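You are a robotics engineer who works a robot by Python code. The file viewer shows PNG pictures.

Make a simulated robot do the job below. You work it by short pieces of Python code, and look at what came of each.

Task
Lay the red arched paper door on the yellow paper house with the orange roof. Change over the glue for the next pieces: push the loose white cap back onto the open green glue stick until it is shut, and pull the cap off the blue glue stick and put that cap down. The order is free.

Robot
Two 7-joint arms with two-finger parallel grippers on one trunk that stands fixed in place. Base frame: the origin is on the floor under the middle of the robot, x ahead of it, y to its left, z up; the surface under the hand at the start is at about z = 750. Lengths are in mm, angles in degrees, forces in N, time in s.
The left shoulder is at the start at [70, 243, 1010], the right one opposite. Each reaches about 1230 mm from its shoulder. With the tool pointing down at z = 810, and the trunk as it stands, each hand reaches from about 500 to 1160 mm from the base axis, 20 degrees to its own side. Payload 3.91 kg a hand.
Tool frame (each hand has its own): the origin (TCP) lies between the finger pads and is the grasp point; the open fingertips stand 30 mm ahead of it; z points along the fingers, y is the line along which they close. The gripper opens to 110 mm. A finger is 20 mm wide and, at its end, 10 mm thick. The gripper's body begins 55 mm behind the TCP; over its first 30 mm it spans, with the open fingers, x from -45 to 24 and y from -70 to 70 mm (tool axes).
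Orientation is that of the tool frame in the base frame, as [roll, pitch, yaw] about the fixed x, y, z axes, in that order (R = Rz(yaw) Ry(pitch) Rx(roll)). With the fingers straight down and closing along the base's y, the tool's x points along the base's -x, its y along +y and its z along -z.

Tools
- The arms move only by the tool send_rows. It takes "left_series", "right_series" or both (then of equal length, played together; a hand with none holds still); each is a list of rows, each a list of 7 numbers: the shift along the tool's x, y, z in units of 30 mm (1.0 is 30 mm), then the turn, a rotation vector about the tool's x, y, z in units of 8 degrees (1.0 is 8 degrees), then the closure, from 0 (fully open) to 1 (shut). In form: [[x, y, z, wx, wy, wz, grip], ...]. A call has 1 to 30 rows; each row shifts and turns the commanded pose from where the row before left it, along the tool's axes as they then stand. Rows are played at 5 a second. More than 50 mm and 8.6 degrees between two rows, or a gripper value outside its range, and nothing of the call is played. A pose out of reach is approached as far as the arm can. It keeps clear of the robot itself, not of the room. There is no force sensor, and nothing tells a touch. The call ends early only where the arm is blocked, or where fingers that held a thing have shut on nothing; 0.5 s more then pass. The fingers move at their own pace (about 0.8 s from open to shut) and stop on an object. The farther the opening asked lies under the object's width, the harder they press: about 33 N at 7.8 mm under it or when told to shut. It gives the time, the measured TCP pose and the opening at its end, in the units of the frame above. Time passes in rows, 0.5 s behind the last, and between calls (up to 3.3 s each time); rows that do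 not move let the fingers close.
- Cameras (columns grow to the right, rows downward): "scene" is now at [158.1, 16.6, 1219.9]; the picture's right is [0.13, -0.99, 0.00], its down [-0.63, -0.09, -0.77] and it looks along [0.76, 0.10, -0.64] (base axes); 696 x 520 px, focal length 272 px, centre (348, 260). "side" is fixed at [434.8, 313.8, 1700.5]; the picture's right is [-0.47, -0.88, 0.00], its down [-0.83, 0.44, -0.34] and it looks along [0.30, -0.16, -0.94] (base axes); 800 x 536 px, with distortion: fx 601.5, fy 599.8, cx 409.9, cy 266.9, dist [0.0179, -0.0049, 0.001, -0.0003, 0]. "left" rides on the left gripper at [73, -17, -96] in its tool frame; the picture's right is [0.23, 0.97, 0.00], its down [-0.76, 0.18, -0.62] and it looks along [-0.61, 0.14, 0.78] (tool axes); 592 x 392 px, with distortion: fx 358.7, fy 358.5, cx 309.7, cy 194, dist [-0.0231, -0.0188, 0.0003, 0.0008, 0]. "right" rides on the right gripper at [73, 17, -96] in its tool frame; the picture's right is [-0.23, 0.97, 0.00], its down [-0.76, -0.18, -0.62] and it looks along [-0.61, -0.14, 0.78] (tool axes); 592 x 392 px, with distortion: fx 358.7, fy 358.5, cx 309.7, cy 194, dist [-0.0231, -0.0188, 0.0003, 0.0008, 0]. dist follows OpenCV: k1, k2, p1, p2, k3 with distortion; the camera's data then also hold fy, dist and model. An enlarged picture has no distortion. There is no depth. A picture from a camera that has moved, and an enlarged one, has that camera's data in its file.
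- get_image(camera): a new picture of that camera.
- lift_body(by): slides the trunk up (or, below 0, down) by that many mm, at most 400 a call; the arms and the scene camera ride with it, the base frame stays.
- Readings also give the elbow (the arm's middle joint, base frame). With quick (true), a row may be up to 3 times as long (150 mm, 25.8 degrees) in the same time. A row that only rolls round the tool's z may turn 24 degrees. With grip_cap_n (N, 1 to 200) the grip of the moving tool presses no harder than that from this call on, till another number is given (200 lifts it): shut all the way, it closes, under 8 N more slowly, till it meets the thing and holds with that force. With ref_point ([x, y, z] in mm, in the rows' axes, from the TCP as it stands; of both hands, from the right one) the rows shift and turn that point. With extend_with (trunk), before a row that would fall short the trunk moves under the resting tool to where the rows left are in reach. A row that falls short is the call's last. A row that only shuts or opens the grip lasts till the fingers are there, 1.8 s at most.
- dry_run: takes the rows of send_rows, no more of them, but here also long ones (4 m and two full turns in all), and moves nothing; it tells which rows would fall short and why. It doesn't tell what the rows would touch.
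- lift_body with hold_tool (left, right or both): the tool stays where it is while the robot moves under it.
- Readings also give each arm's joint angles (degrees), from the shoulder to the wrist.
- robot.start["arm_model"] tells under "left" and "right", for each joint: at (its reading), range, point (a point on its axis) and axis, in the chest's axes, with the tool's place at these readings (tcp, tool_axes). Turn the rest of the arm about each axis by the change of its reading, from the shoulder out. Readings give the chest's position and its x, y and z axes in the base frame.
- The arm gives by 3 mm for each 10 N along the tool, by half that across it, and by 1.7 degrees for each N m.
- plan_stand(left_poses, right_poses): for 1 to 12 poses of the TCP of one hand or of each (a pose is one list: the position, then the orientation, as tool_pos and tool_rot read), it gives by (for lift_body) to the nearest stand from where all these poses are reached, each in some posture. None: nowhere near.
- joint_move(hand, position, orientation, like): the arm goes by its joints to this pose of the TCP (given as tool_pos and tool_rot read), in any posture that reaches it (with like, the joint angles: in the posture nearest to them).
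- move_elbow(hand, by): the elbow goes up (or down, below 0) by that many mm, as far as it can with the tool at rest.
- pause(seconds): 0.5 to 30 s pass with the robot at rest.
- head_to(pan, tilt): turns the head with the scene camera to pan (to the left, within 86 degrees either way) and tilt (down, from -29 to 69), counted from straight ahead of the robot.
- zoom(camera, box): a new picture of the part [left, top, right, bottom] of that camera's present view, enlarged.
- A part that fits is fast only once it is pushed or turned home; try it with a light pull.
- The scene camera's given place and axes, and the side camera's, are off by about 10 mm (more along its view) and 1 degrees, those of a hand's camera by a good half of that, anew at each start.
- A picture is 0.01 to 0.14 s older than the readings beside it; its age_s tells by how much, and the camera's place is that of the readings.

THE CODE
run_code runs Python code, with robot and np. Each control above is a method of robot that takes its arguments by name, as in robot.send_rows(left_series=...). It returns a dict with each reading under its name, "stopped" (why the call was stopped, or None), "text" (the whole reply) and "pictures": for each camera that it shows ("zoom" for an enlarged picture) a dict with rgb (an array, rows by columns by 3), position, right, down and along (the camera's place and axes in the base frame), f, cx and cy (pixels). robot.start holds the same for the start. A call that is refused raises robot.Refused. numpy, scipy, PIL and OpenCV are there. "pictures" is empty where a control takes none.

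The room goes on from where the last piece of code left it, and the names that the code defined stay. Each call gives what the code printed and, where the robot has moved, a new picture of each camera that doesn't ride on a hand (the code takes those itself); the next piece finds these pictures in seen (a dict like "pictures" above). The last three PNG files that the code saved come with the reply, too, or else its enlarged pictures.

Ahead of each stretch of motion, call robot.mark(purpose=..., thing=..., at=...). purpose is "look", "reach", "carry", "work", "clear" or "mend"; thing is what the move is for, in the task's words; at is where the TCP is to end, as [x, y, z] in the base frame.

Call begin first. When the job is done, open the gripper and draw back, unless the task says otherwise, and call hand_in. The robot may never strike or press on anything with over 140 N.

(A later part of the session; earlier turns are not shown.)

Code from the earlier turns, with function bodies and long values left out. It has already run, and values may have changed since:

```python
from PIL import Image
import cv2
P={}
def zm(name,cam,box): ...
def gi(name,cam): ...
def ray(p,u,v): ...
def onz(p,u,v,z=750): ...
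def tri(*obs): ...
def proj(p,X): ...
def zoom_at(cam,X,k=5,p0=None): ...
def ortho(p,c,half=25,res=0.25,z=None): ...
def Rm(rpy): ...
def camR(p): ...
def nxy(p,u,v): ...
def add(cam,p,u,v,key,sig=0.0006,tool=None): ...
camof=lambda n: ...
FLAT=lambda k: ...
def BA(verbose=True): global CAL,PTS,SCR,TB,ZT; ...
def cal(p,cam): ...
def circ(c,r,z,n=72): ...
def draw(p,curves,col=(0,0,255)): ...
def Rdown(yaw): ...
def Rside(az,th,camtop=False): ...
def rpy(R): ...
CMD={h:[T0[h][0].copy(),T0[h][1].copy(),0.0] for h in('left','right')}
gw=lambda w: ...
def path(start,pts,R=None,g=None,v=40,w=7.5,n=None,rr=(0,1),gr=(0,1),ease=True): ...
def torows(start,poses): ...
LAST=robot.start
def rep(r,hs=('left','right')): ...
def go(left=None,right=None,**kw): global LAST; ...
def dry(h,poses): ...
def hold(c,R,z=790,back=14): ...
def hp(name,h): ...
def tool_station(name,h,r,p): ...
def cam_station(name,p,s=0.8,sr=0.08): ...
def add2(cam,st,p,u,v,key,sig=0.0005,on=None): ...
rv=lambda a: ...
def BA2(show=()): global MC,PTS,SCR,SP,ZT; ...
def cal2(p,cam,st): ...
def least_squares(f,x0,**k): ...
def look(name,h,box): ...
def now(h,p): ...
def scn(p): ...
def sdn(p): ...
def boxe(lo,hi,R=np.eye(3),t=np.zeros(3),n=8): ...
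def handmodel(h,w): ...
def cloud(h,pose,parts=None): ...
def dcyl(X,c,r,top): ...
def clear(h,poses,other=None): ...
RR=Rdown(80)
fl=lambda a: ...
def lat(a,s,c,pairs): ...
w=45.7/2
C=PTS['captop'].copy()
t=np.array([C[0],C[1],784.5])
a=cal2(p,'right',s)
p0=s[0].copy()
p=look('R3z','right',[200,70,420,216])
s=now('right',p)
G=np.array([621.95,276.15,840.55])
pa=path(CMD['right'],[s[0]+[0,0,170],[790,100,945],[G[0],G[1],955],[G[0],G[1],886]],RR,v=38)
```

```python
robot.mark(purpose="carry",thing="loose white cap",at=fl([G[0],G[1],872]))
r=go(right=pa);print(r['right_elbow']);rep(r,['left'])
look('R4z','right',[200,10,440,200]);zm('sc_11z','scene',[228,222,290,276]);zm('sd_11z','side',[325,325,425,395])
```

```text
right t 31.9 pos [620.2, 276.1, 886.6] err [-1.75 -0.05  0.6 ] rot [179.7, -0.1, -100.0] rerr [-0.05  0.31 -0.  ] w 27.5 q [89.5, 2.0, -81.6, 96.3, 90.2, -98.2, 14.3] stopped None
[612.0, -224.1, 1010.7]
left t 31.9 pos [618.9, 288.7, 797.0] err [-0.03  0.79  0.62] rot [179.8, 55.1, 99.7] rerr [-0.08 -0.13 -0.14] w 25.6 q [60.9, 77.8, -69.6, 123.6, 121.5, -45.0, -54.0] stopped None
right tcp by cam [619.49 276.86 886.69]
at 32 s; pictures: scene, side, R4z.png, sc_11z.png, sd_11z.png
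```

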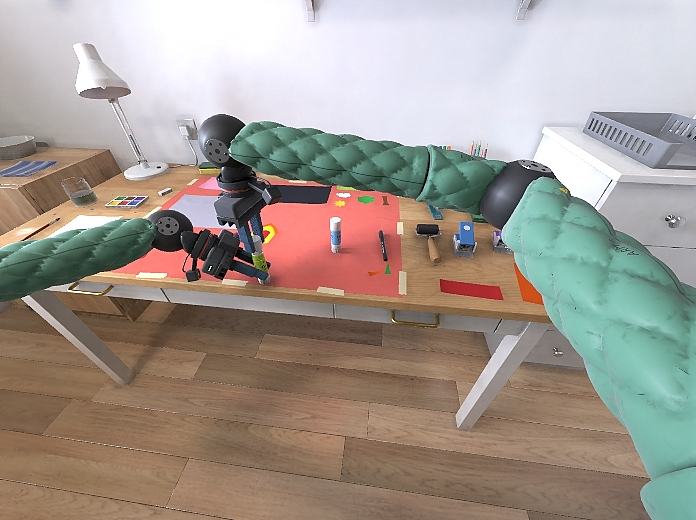

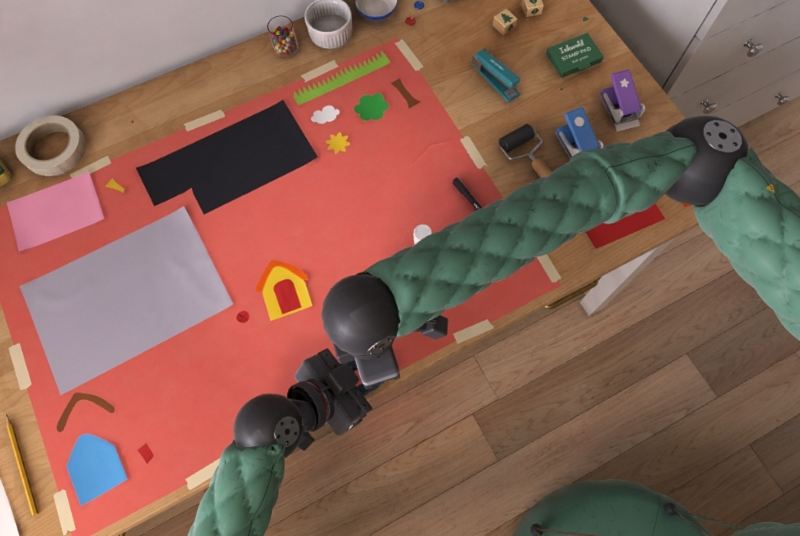

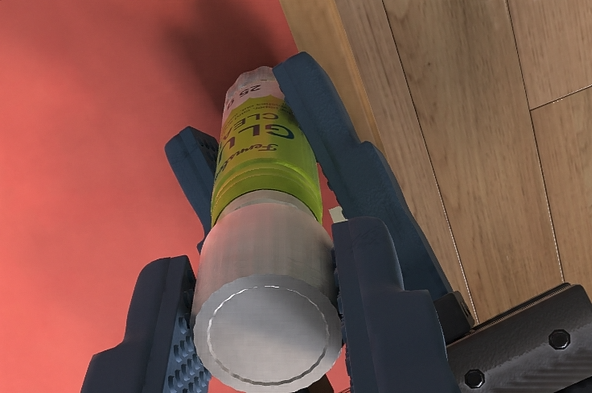

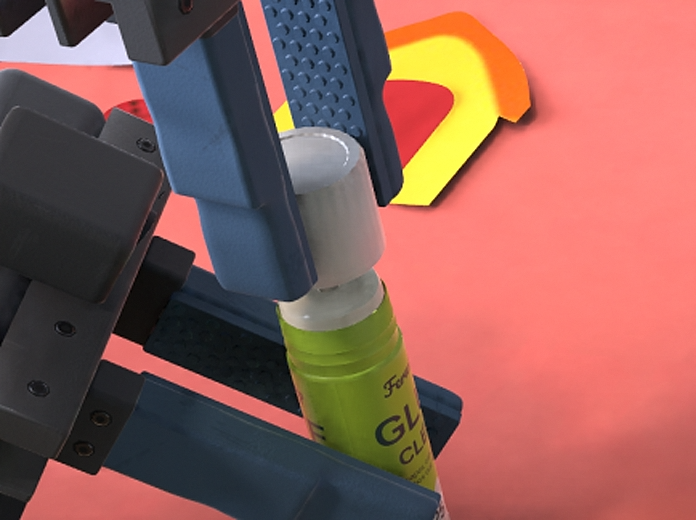

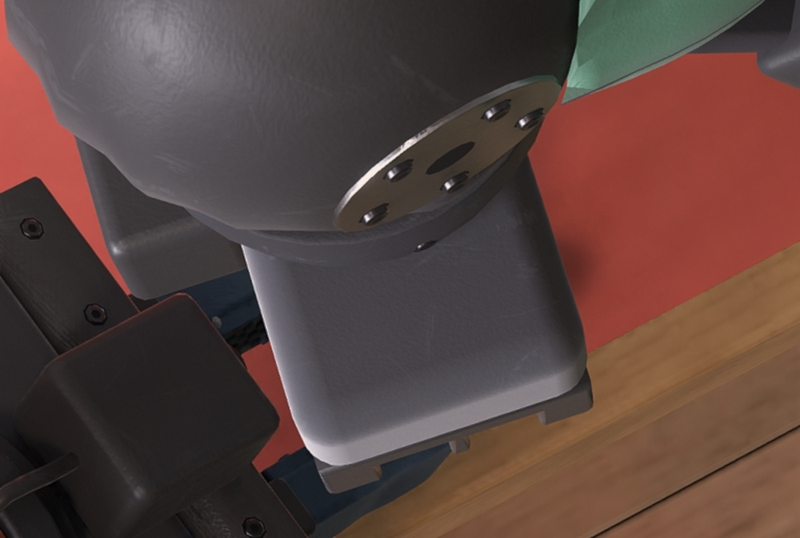

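```python
def vplane(p,c,z0,z1,half=25,res=0.1):
    d=c[:2]-p['position'][:2];d/=np.linalg.norm(d);e=np.array([d[1],-d[0],0])
    g=(np.arange(int(2*half/res))+.5)*res-half;zz=z1-(np.arange(int((z1-z0)/res))+.5)*res
    X=np.r_[c[:2],0]+g[None,:,None]*e+zz[:,None,None]*np.array([0,0,1.])
    uv=proj(p,X.reshape(-1,3)).reshape(len(zz),len(g),2).astype(np.float32)-.5
    im=cv2.remap(p['rgb'],uv[...,0],uv[...,1],cv2.INTER_CUBIC);im=(255*(im/255.)**.75).astype(np.uint8)
    for k in range(-20,21,5):
        x=int((k+half)/res)
        for y in range(0,len(zz),50): cv2.line(im,(x,y),(x,y+(8 if k else 20)),(0,255,255),1)
    print('right in picture =',e);return im
p=look('R4y','right',[240,55,390,205]);s=now('right',p);a=cal2(p,'right',s);b=scn(zm('sc_11y','scene',[240,232,274,266]))
Image.fromarray(np.hstack([vplane(a,G,795,895),vplane(b,G,795,895)])).save('al.png')
```

```text
right tcp by cam [619.49 276.86 886.69]
right in picture = [ 0.91 -0.42  0.  ]
right in picture = [ 0.5  -0.87  0.  ]
at 32 s; pictures: R4y.png, sc_11y.png, al.png
```

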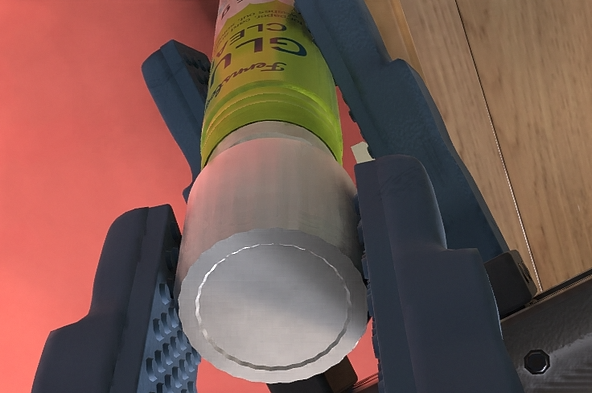

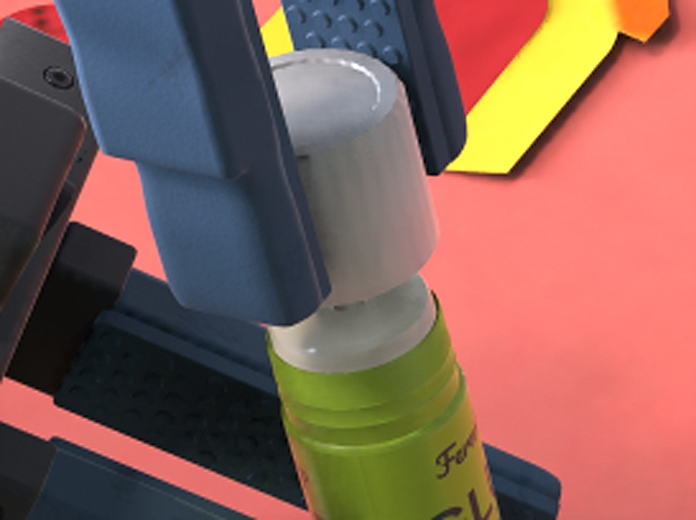

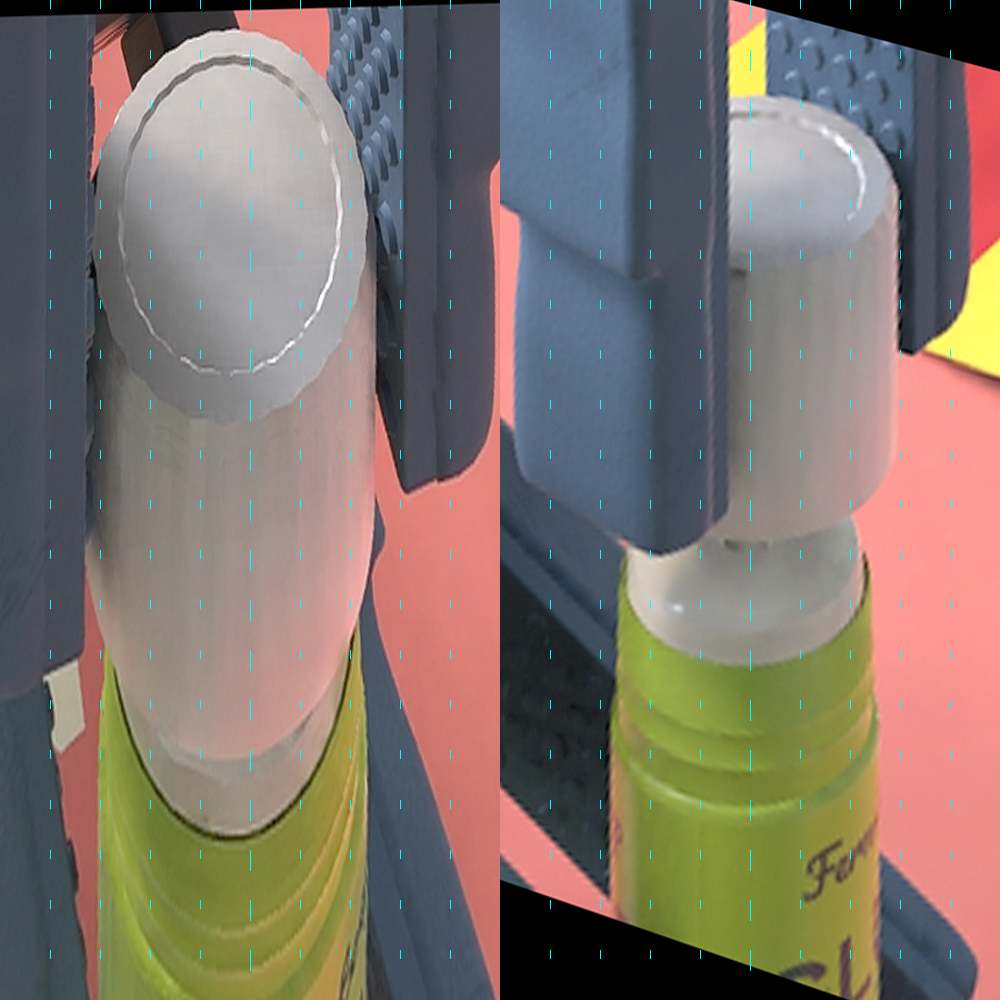

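```python
CMD['right'][0]=s[0].copy();CMD['right'][1]=s[1].copy();t=s[0]+[1.2,1.5,-10]
r=go(right=path(CMD['right'],[t+[0,0,5],t],RR,n=4))
def align(n,c=None,z0=795,z1=895,box=[240,234,274,268]):
    global s,a,b
    c=G if c is None else c
    p=look(f'R{n}y','right',[240,55,390,205]);s=now('right',p);a=cal2(p,'right',s);b=scn(zm(f'sc_{n}y','scene',box))
    Image.fromarray(np.hstack([vplane(a,c,z0,z1),vplane(b,c,z0,z1)])).save('al.png')
align(12)
```

```text
right t 33.1 pos [621.9, 277.5, 877.5] err [ 0.85 -0.48  0.86] rot [-179.9, 0.0, -100.0] rerr [-0.02 -0.1   0.  ] w 27.5 q [89.0, 1.9, -82.2, 96.2, 89.2, -97.6, 14.1] stopped None
right tcp by cam [622.38 277.81 875.93]
right in picture = [ 0.91 -0.41  0.  ]
right in picture = [ 0.5  -0.87  0.  ]
at 33 s; pictures: scene, side, R12y.png, sc_12y.png, al.png
```

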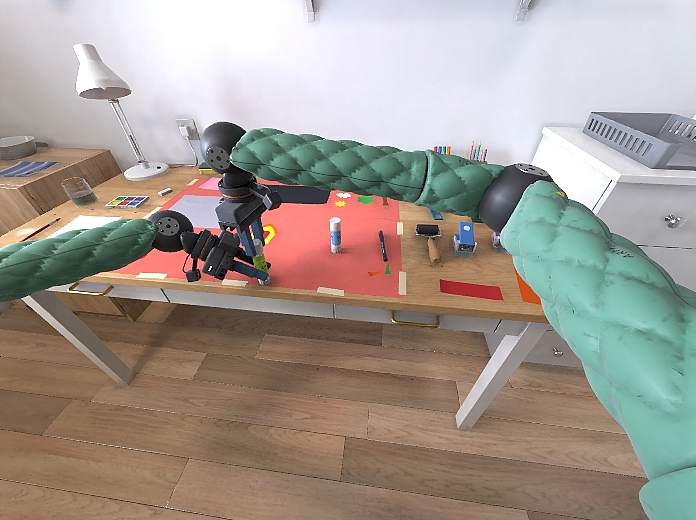

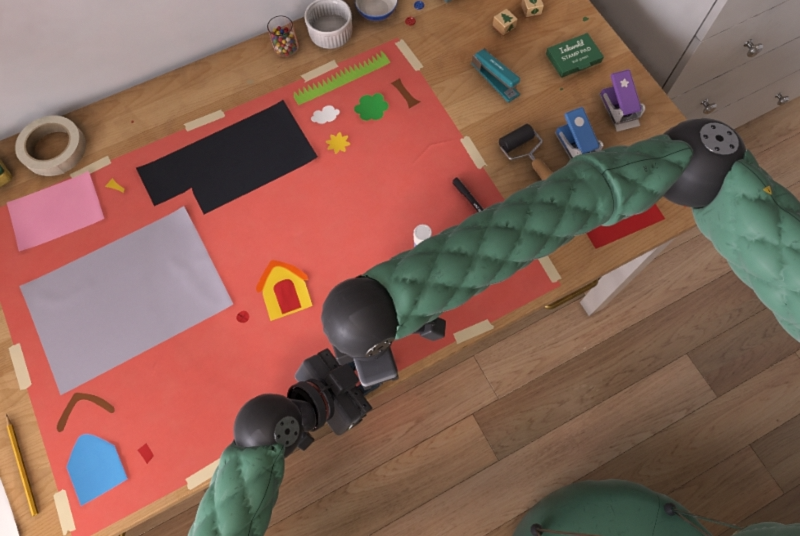

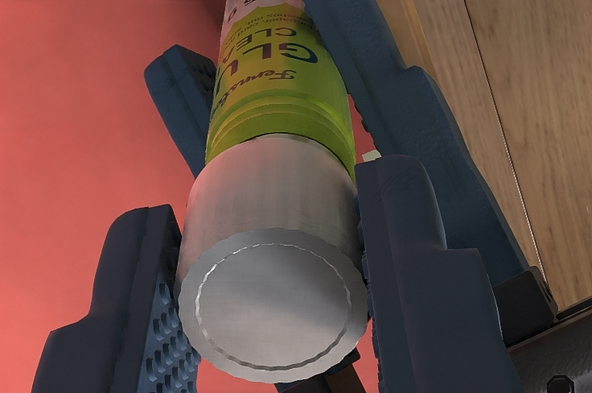

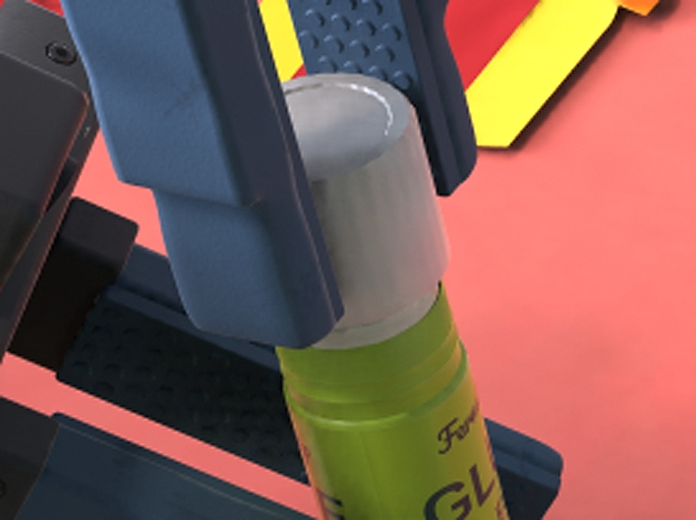

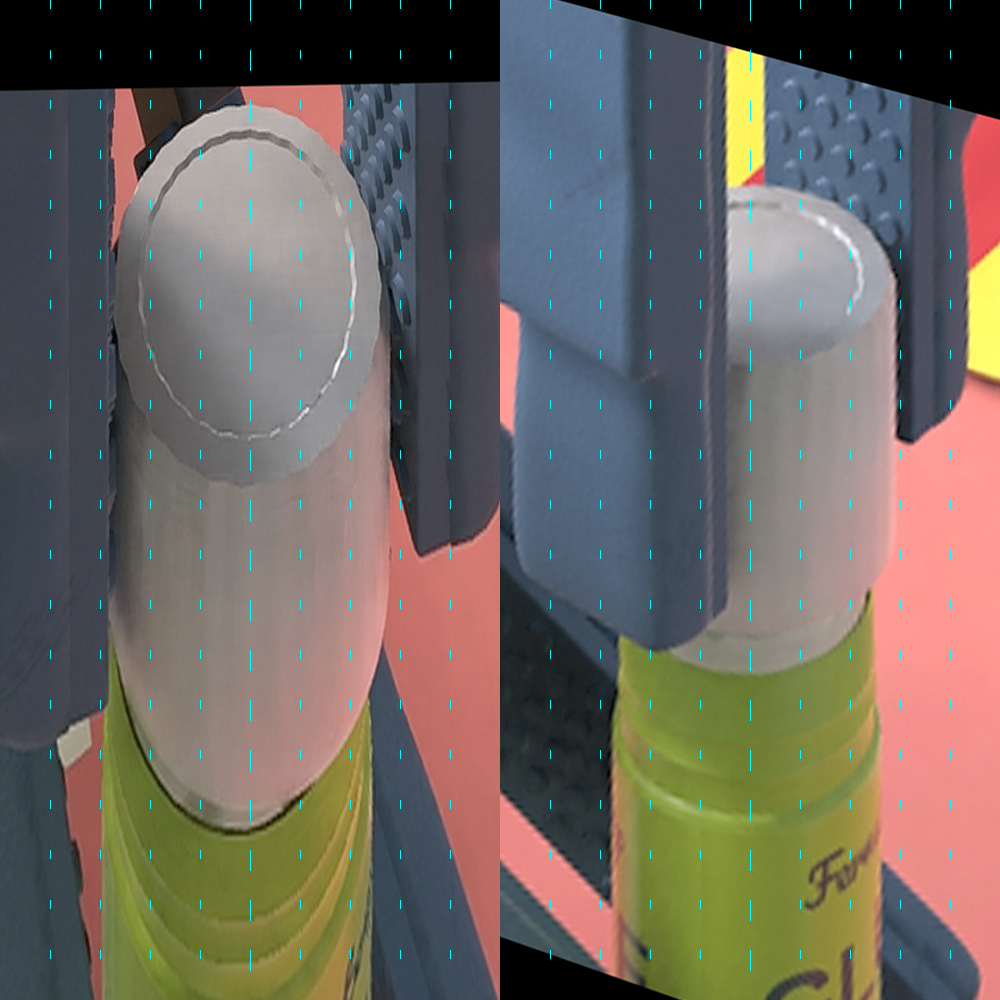

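```python
CMD['right'][0]=s[0].copy();p0=s[0].copy();d=np.array([-0.9,-0.3,0])
robot.mark(purpose="work",thing="loose white cap onto the green glue stick",at=fl(p0+d+[0,0,-18.5]))
r=go(right=[[p0+d*k+[0,0,-z],RR,gw(18)] for k,z in[(.7,1),(1,2.5),(1,4.5),(1,7),(1,9.5)]])
align(13)
```

```text
right t 34.2 pos [620.8, 276.3, 872.8] err [-0.44 -1.05  5.59] rot [-179.9, 0.3, -100.0] rerr [ 0.28 -0.15 -0.  ] w 27.5 q [88.5, 2.1, -82.4, 96.5, 88.7, -97.2, 14.2] stopped None
right tcp by cam [621.87 277.5  869.81]
right in picture = [ 0.91 -0.41  0.  ]
right in picture = [ 0.5  -0.87  0.  ]
at 34 s; pictures: scene, side, R13y.png, sc_13y.png, al.png
```

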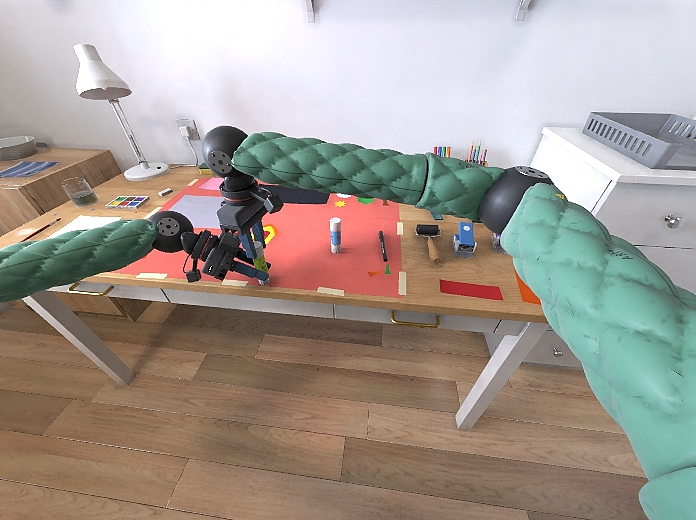

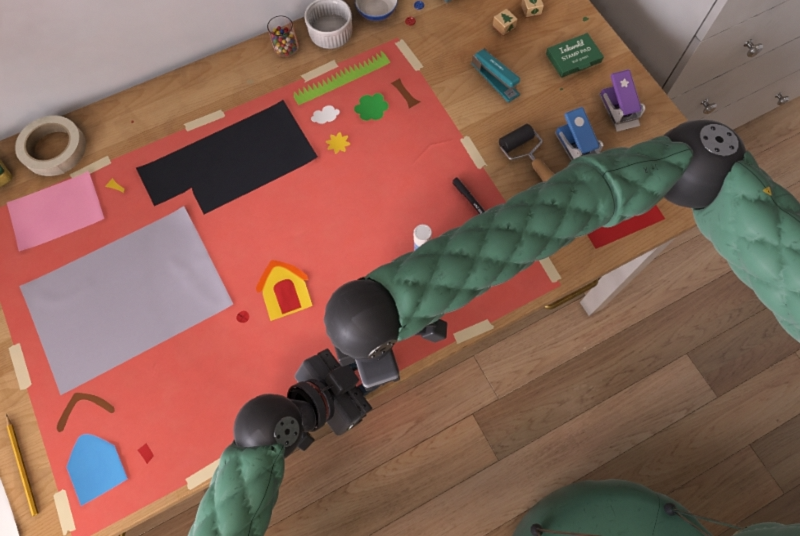

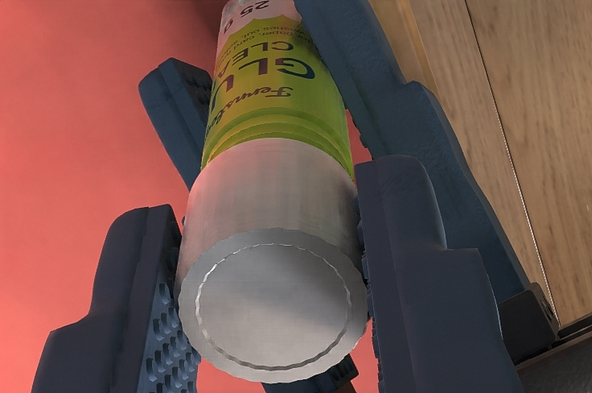

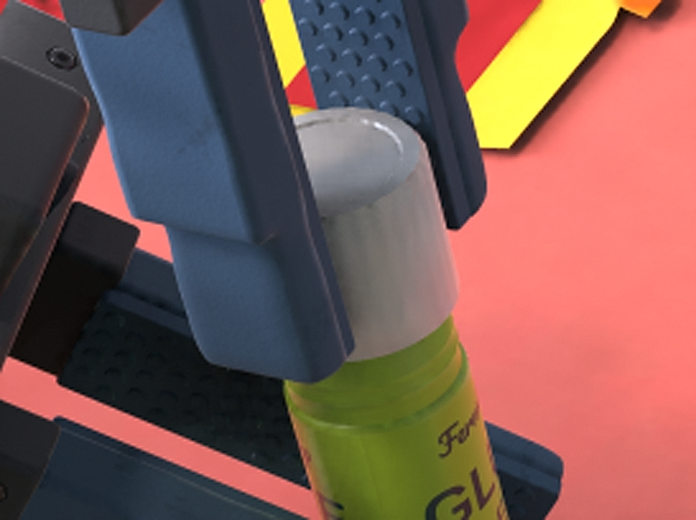

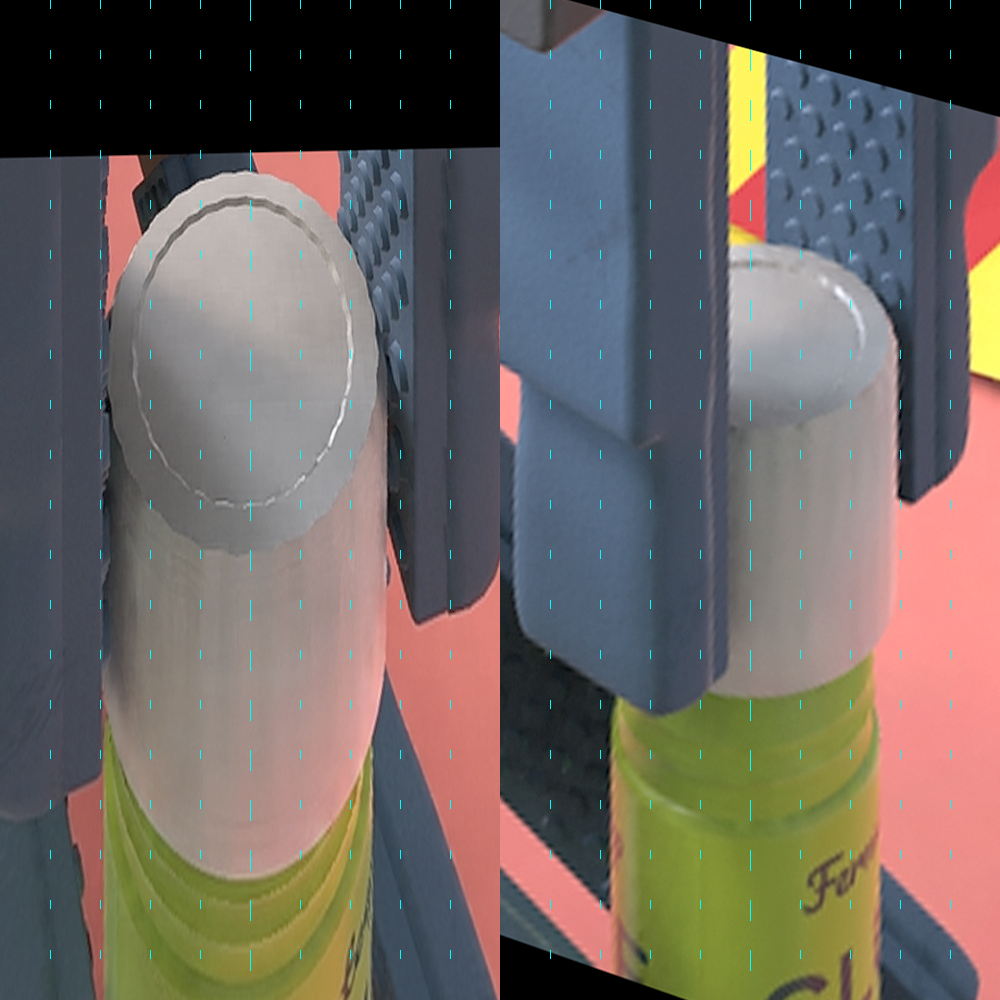

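```python
p0=CMD['right'][0].copy();d=np.array([-0.1,0.9,0])
r=go(right=[[p0+d*k+[0,0,-z],RR,gw(18)] for k,z in[(.4,-1.5),(1,-2),(1,-0.5),(1,1.5)]]);rep(r,['left'])
align(14)
```

```text
right t 35.5 pos [619.8, 278.0, 863.5] err [-1.34 -0.25 -2.21] rot [-179.8, 0.0, -100.0] rerr [-0.03 -0.2   0.  ] w 27.5 q [88.2, 1.9, -82.8, 96.5, 88.3, -97.1, 14.3] stopped None
left t 35.5 pos [618.7, 288.6, 797.0] err [-0.23  0.69  0.62] rot [179.5, 55.2, 99.6] rerr [-0.15 -0.32  0.01] w 25.6 q [60.9, 77.8, -69.6, 123.6, 121.6, -44.9, -54.2] stopped None
right tcp by cam [620.55 277.88 862.16]
right in picture = [ 0.9  -0.43  0.  ]
right in picture = [ 0.5  -0.87  0.  ]
at 35 s; pictures: scene, side, R14y.png, sc_14y.png, al.png
```

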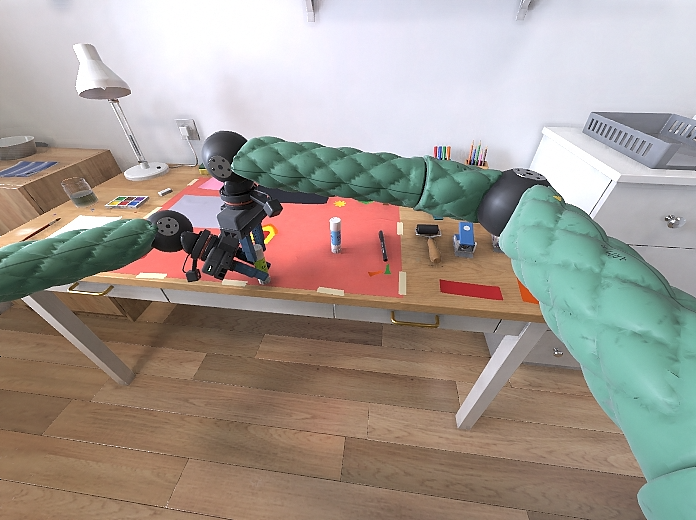

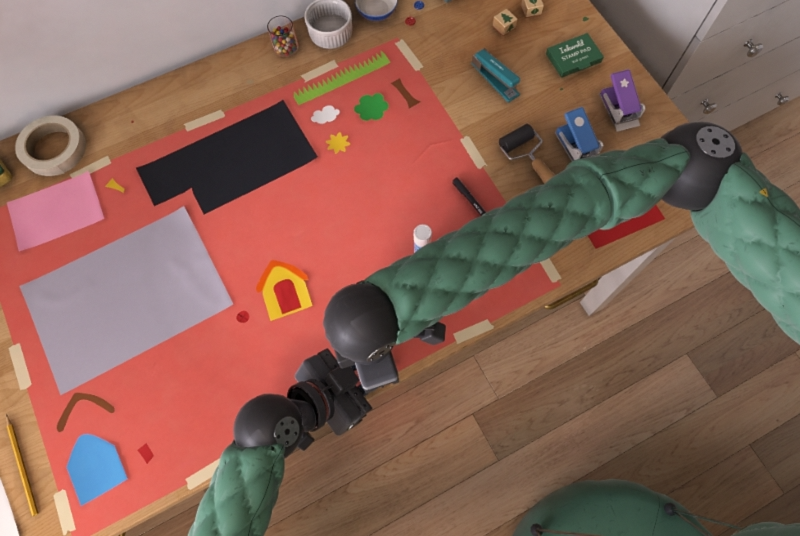

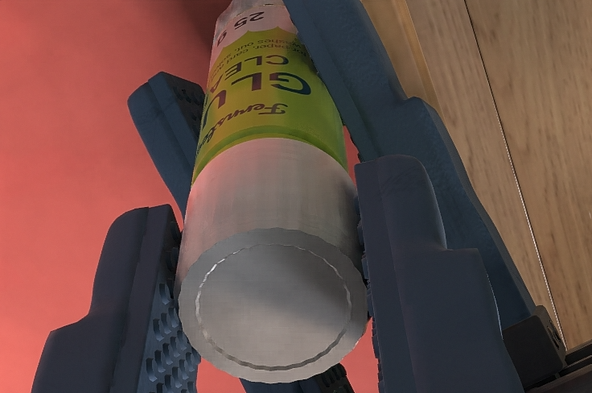

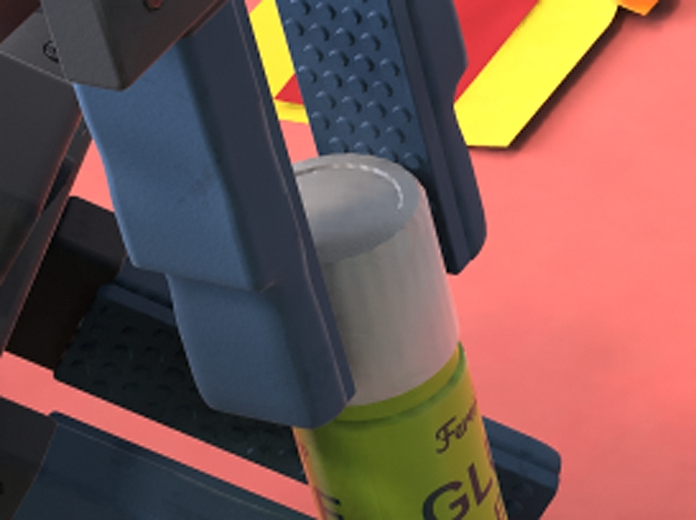

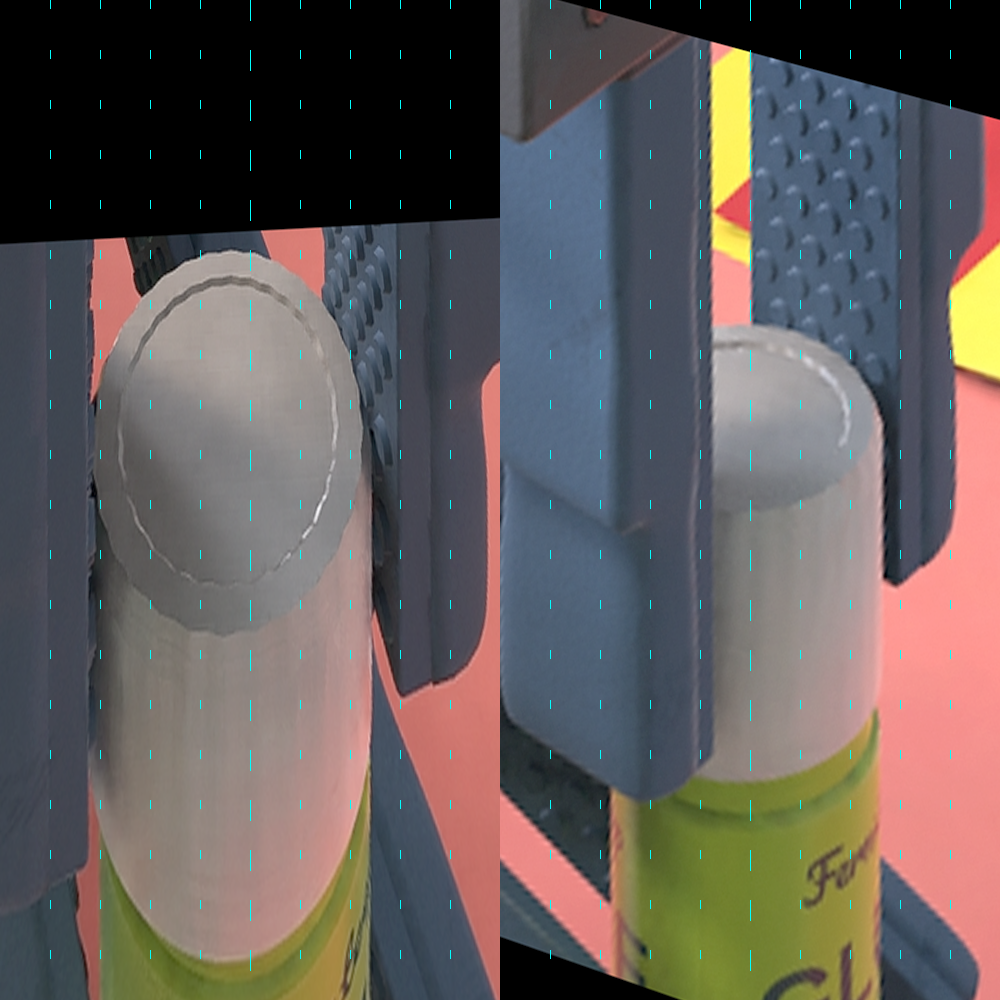

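```python
CMD['right'][0]=s[0].copy();p0=s[0].copy();d=np.array([0.5,-0.3,0])
r=go(right=[[p0+d*k+[0,0,-z],RR,gw(18)] for k,z in[(.6,2),(1,4.5),(1,7),(1,9.5),(1,11.5)]]);rep(r,['left'])
align(15,z0=785,z1=875)
```

```text
right t 36.6 pos [621.7, 278.1, 859.7] err [1.03 0.46 8.37] rot [-179.8, 0.0, -99.9] rerr [-0.03 -0.2   0.1 ] w 27.5 q [87.8, 1.9, -83.0, 96.3, 87.9, -96.9, 14.1] stopped None
left t 36.6 pos [619.0, 288.8, 796.0] err [ 0.07  0.89 -0.38] rot [179.9, 55.3, 99.8] rerr [-0.29 -0.11 -0.12] w 25.6 q [60.7, 77.7, -69.7, 123.4, 121.8, -44.9, -54.4] stopped None
right tcp by cam [620.83 279.33 857.26]
right in picture = [ 0.91 -0.42  0.  ]
right in picture = [ 0.5  -0.87  0.  ]
at 37 s; pictures: scene, side, R15y.png, sc_15y.png, al.png
```

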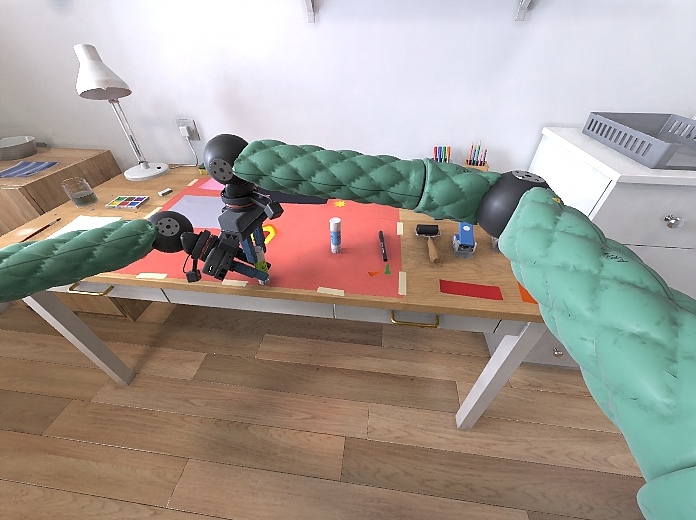

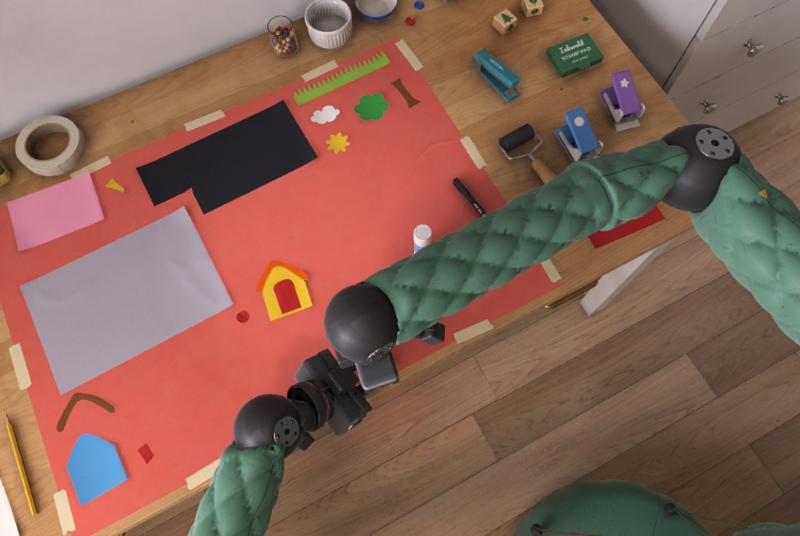

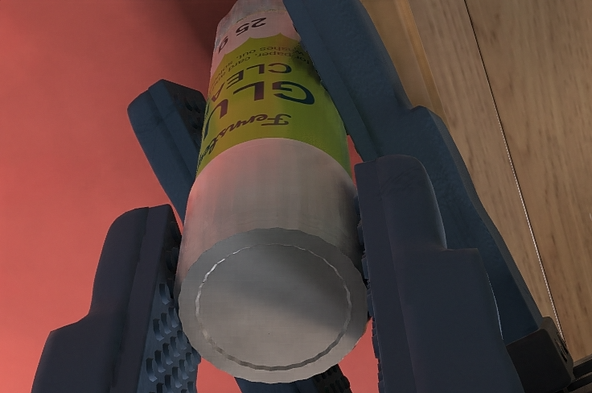

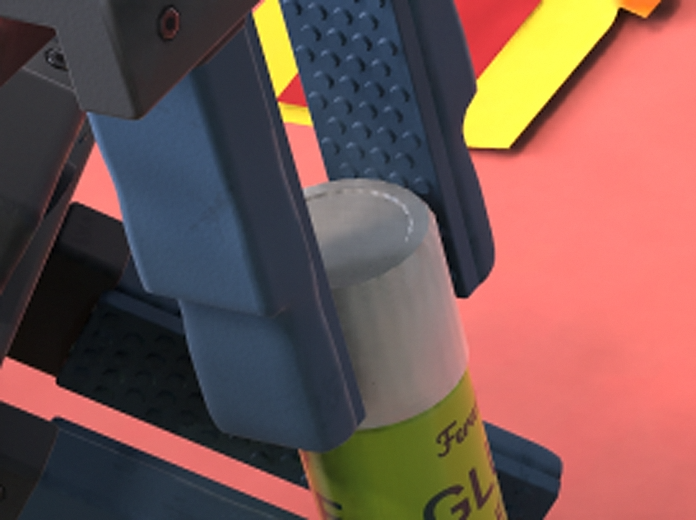

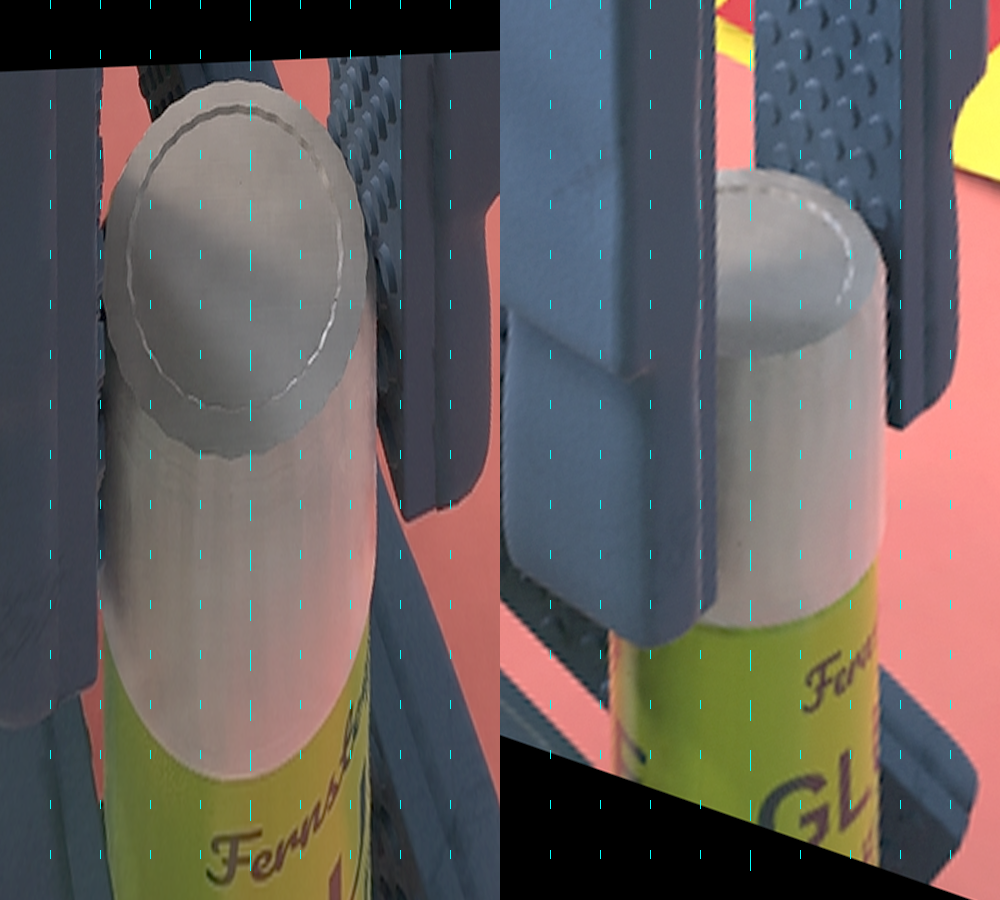

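```python
p0=CMD['right'][0].copy()
robot.mark(purpose="work",thing="white cap on the green glue stick (light pull to check)",at=fl(p0+[0,0,8.5]))
r=go(right=[[p0+[0,0,z],RR,gw(18)] for z in(2.5,5,7,8.5)]);rep(r,['left'])
align(16,z0=785,z1=875)
```

```text
right t 37.6 pos [621.5, 278.0, 860.7] err [0.83 0.36 0.87] rot [-179.9, 0.1, -100.0] rerr [ 0.08 -0.12 -0.  ] w 27.5 q [87.9, 2.0, -82.8, 96.4, 88.1, -97.0, 14.1] stopped None
left t 37.6 pos [619.4, 287.0, 798.0] err [ 0.47 -0.91  1.62] rot [179.8, 55.1, 99.9] rerr [-0.08 -0.13  0.06] w 25.6 q [60.9, 77.7, -69.6, 123.5, 121.7, -45.0, -54.0] stopped None
right tcp by cam [621.71 278.57 859.86]
right in picture = [ 0.91 -0.42  0.  ]
right in picture = [ 0.5  -0.87  0.  ]
at 38 s; pictures: scene, side, R16y.png, sc_16y.png, al.png
```

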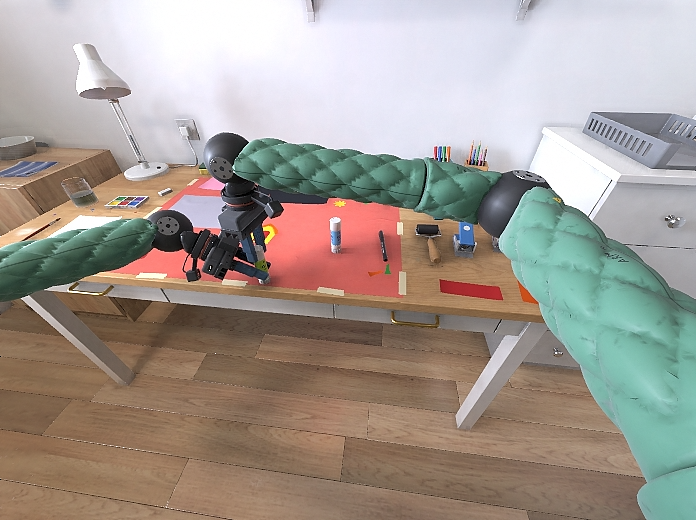

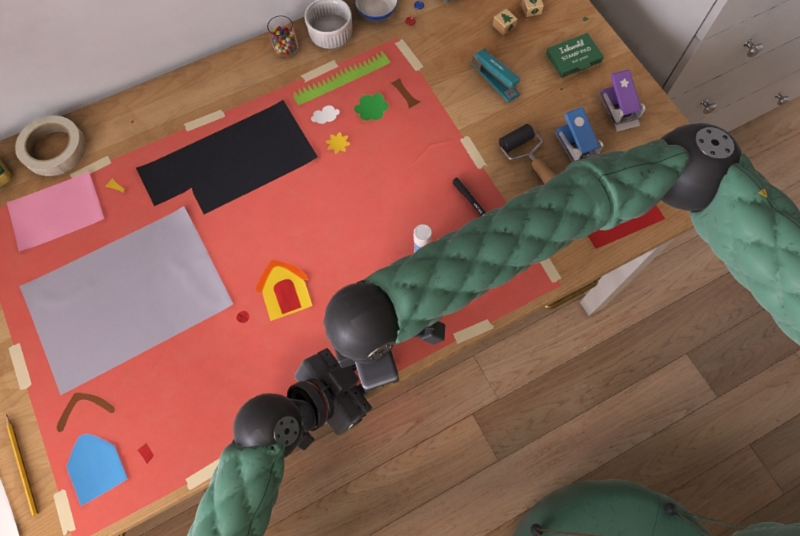

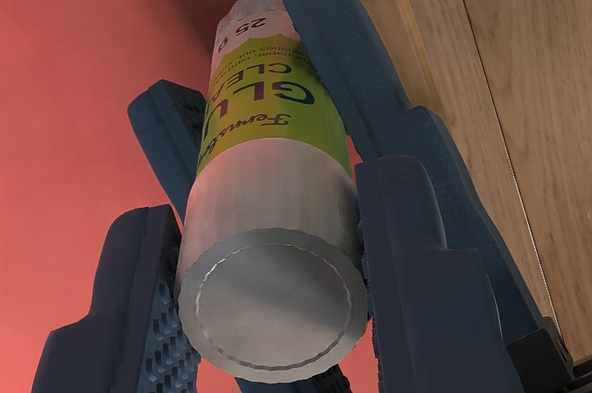

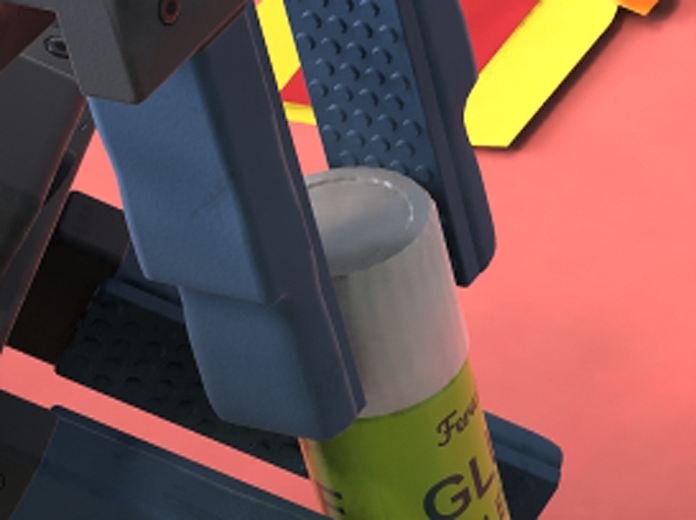

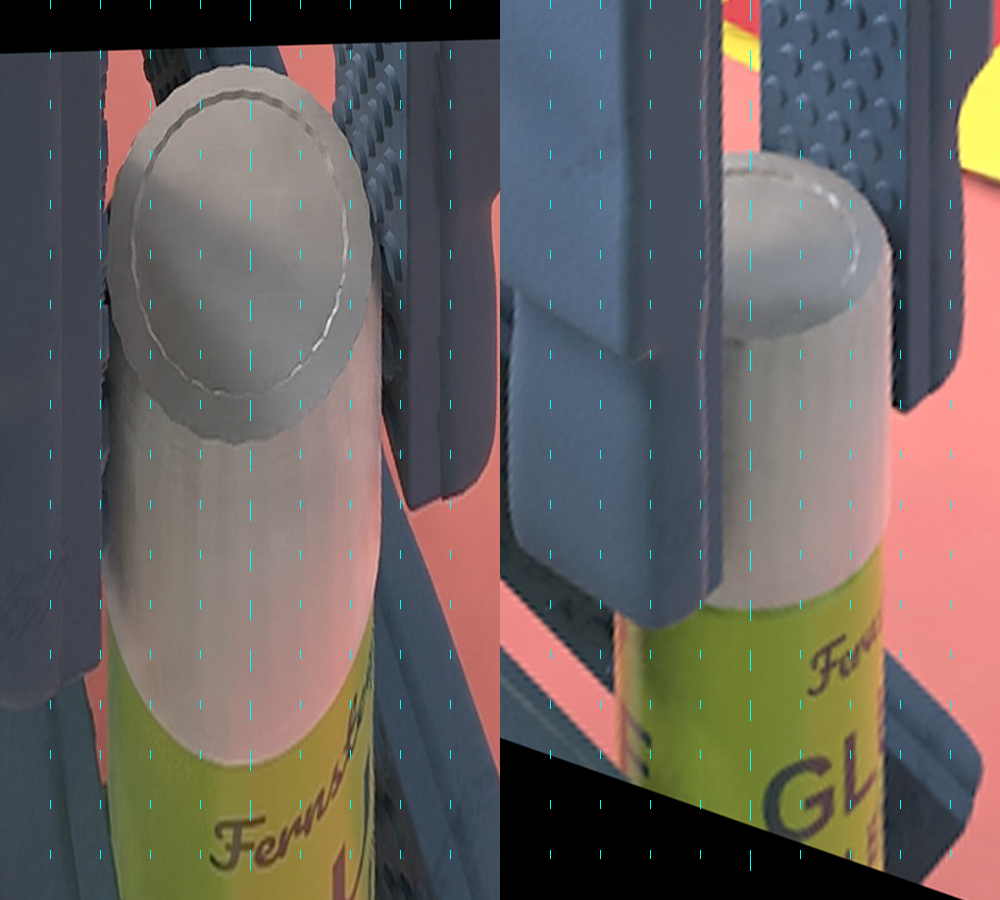

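```python
p0=CMD['right'][0].copy();p1=p0+[0,0,-1.5]
robot.mark(purpose="clear",thing="white cap on the green glue stick",at=fl(p1+[2,-3,40]))
pa=[[p1,RR,gw(18)],[p1,RR,gw(30)],[p1,RR,gw(40)],[p1+[0,0,1],RR,gw(42)]]
pa+=path(pa[-1],[p1+[0,0,28],p1+[2,-3,40]],n=4)
r=go(right=pa);rep(r,['left'])
zm('sc_17z','scene',[228,236,296,290]);look('L17z','left',[130,0,490,238]);look('R17z','right',[170,0,440,179])
```

```text
right t 39.6 pos [623.3, 274.6, 900.0] err [ 0.63 -0.04  1.67] rot [179.8, 0.0, -100.0] rerr [0.03 0.2  0.  ] w 40.3 q [89.8, 1.9, -80.5, 95.9, 90.4, -99.2, 13.9] stopped None
left t 39.6 pos [618.7, 288.5, 795.7] err [-0.23  0.59 -0.68] rot [179.9, 55.0, 99.7] rerr [ 0.01 -0.06 -0.22] w 25.6 q [60.9, 77.7, -69.7, 123.6, 121.5, -45.0, -54.1] stopped None
left tcp by cam [618.62 288.03 796.95]
right tcp by cam [623.39 275.6  899.64]
at 40 s; pictures: scene, side, sc_17z.png, L17z.png, R17z.png
```

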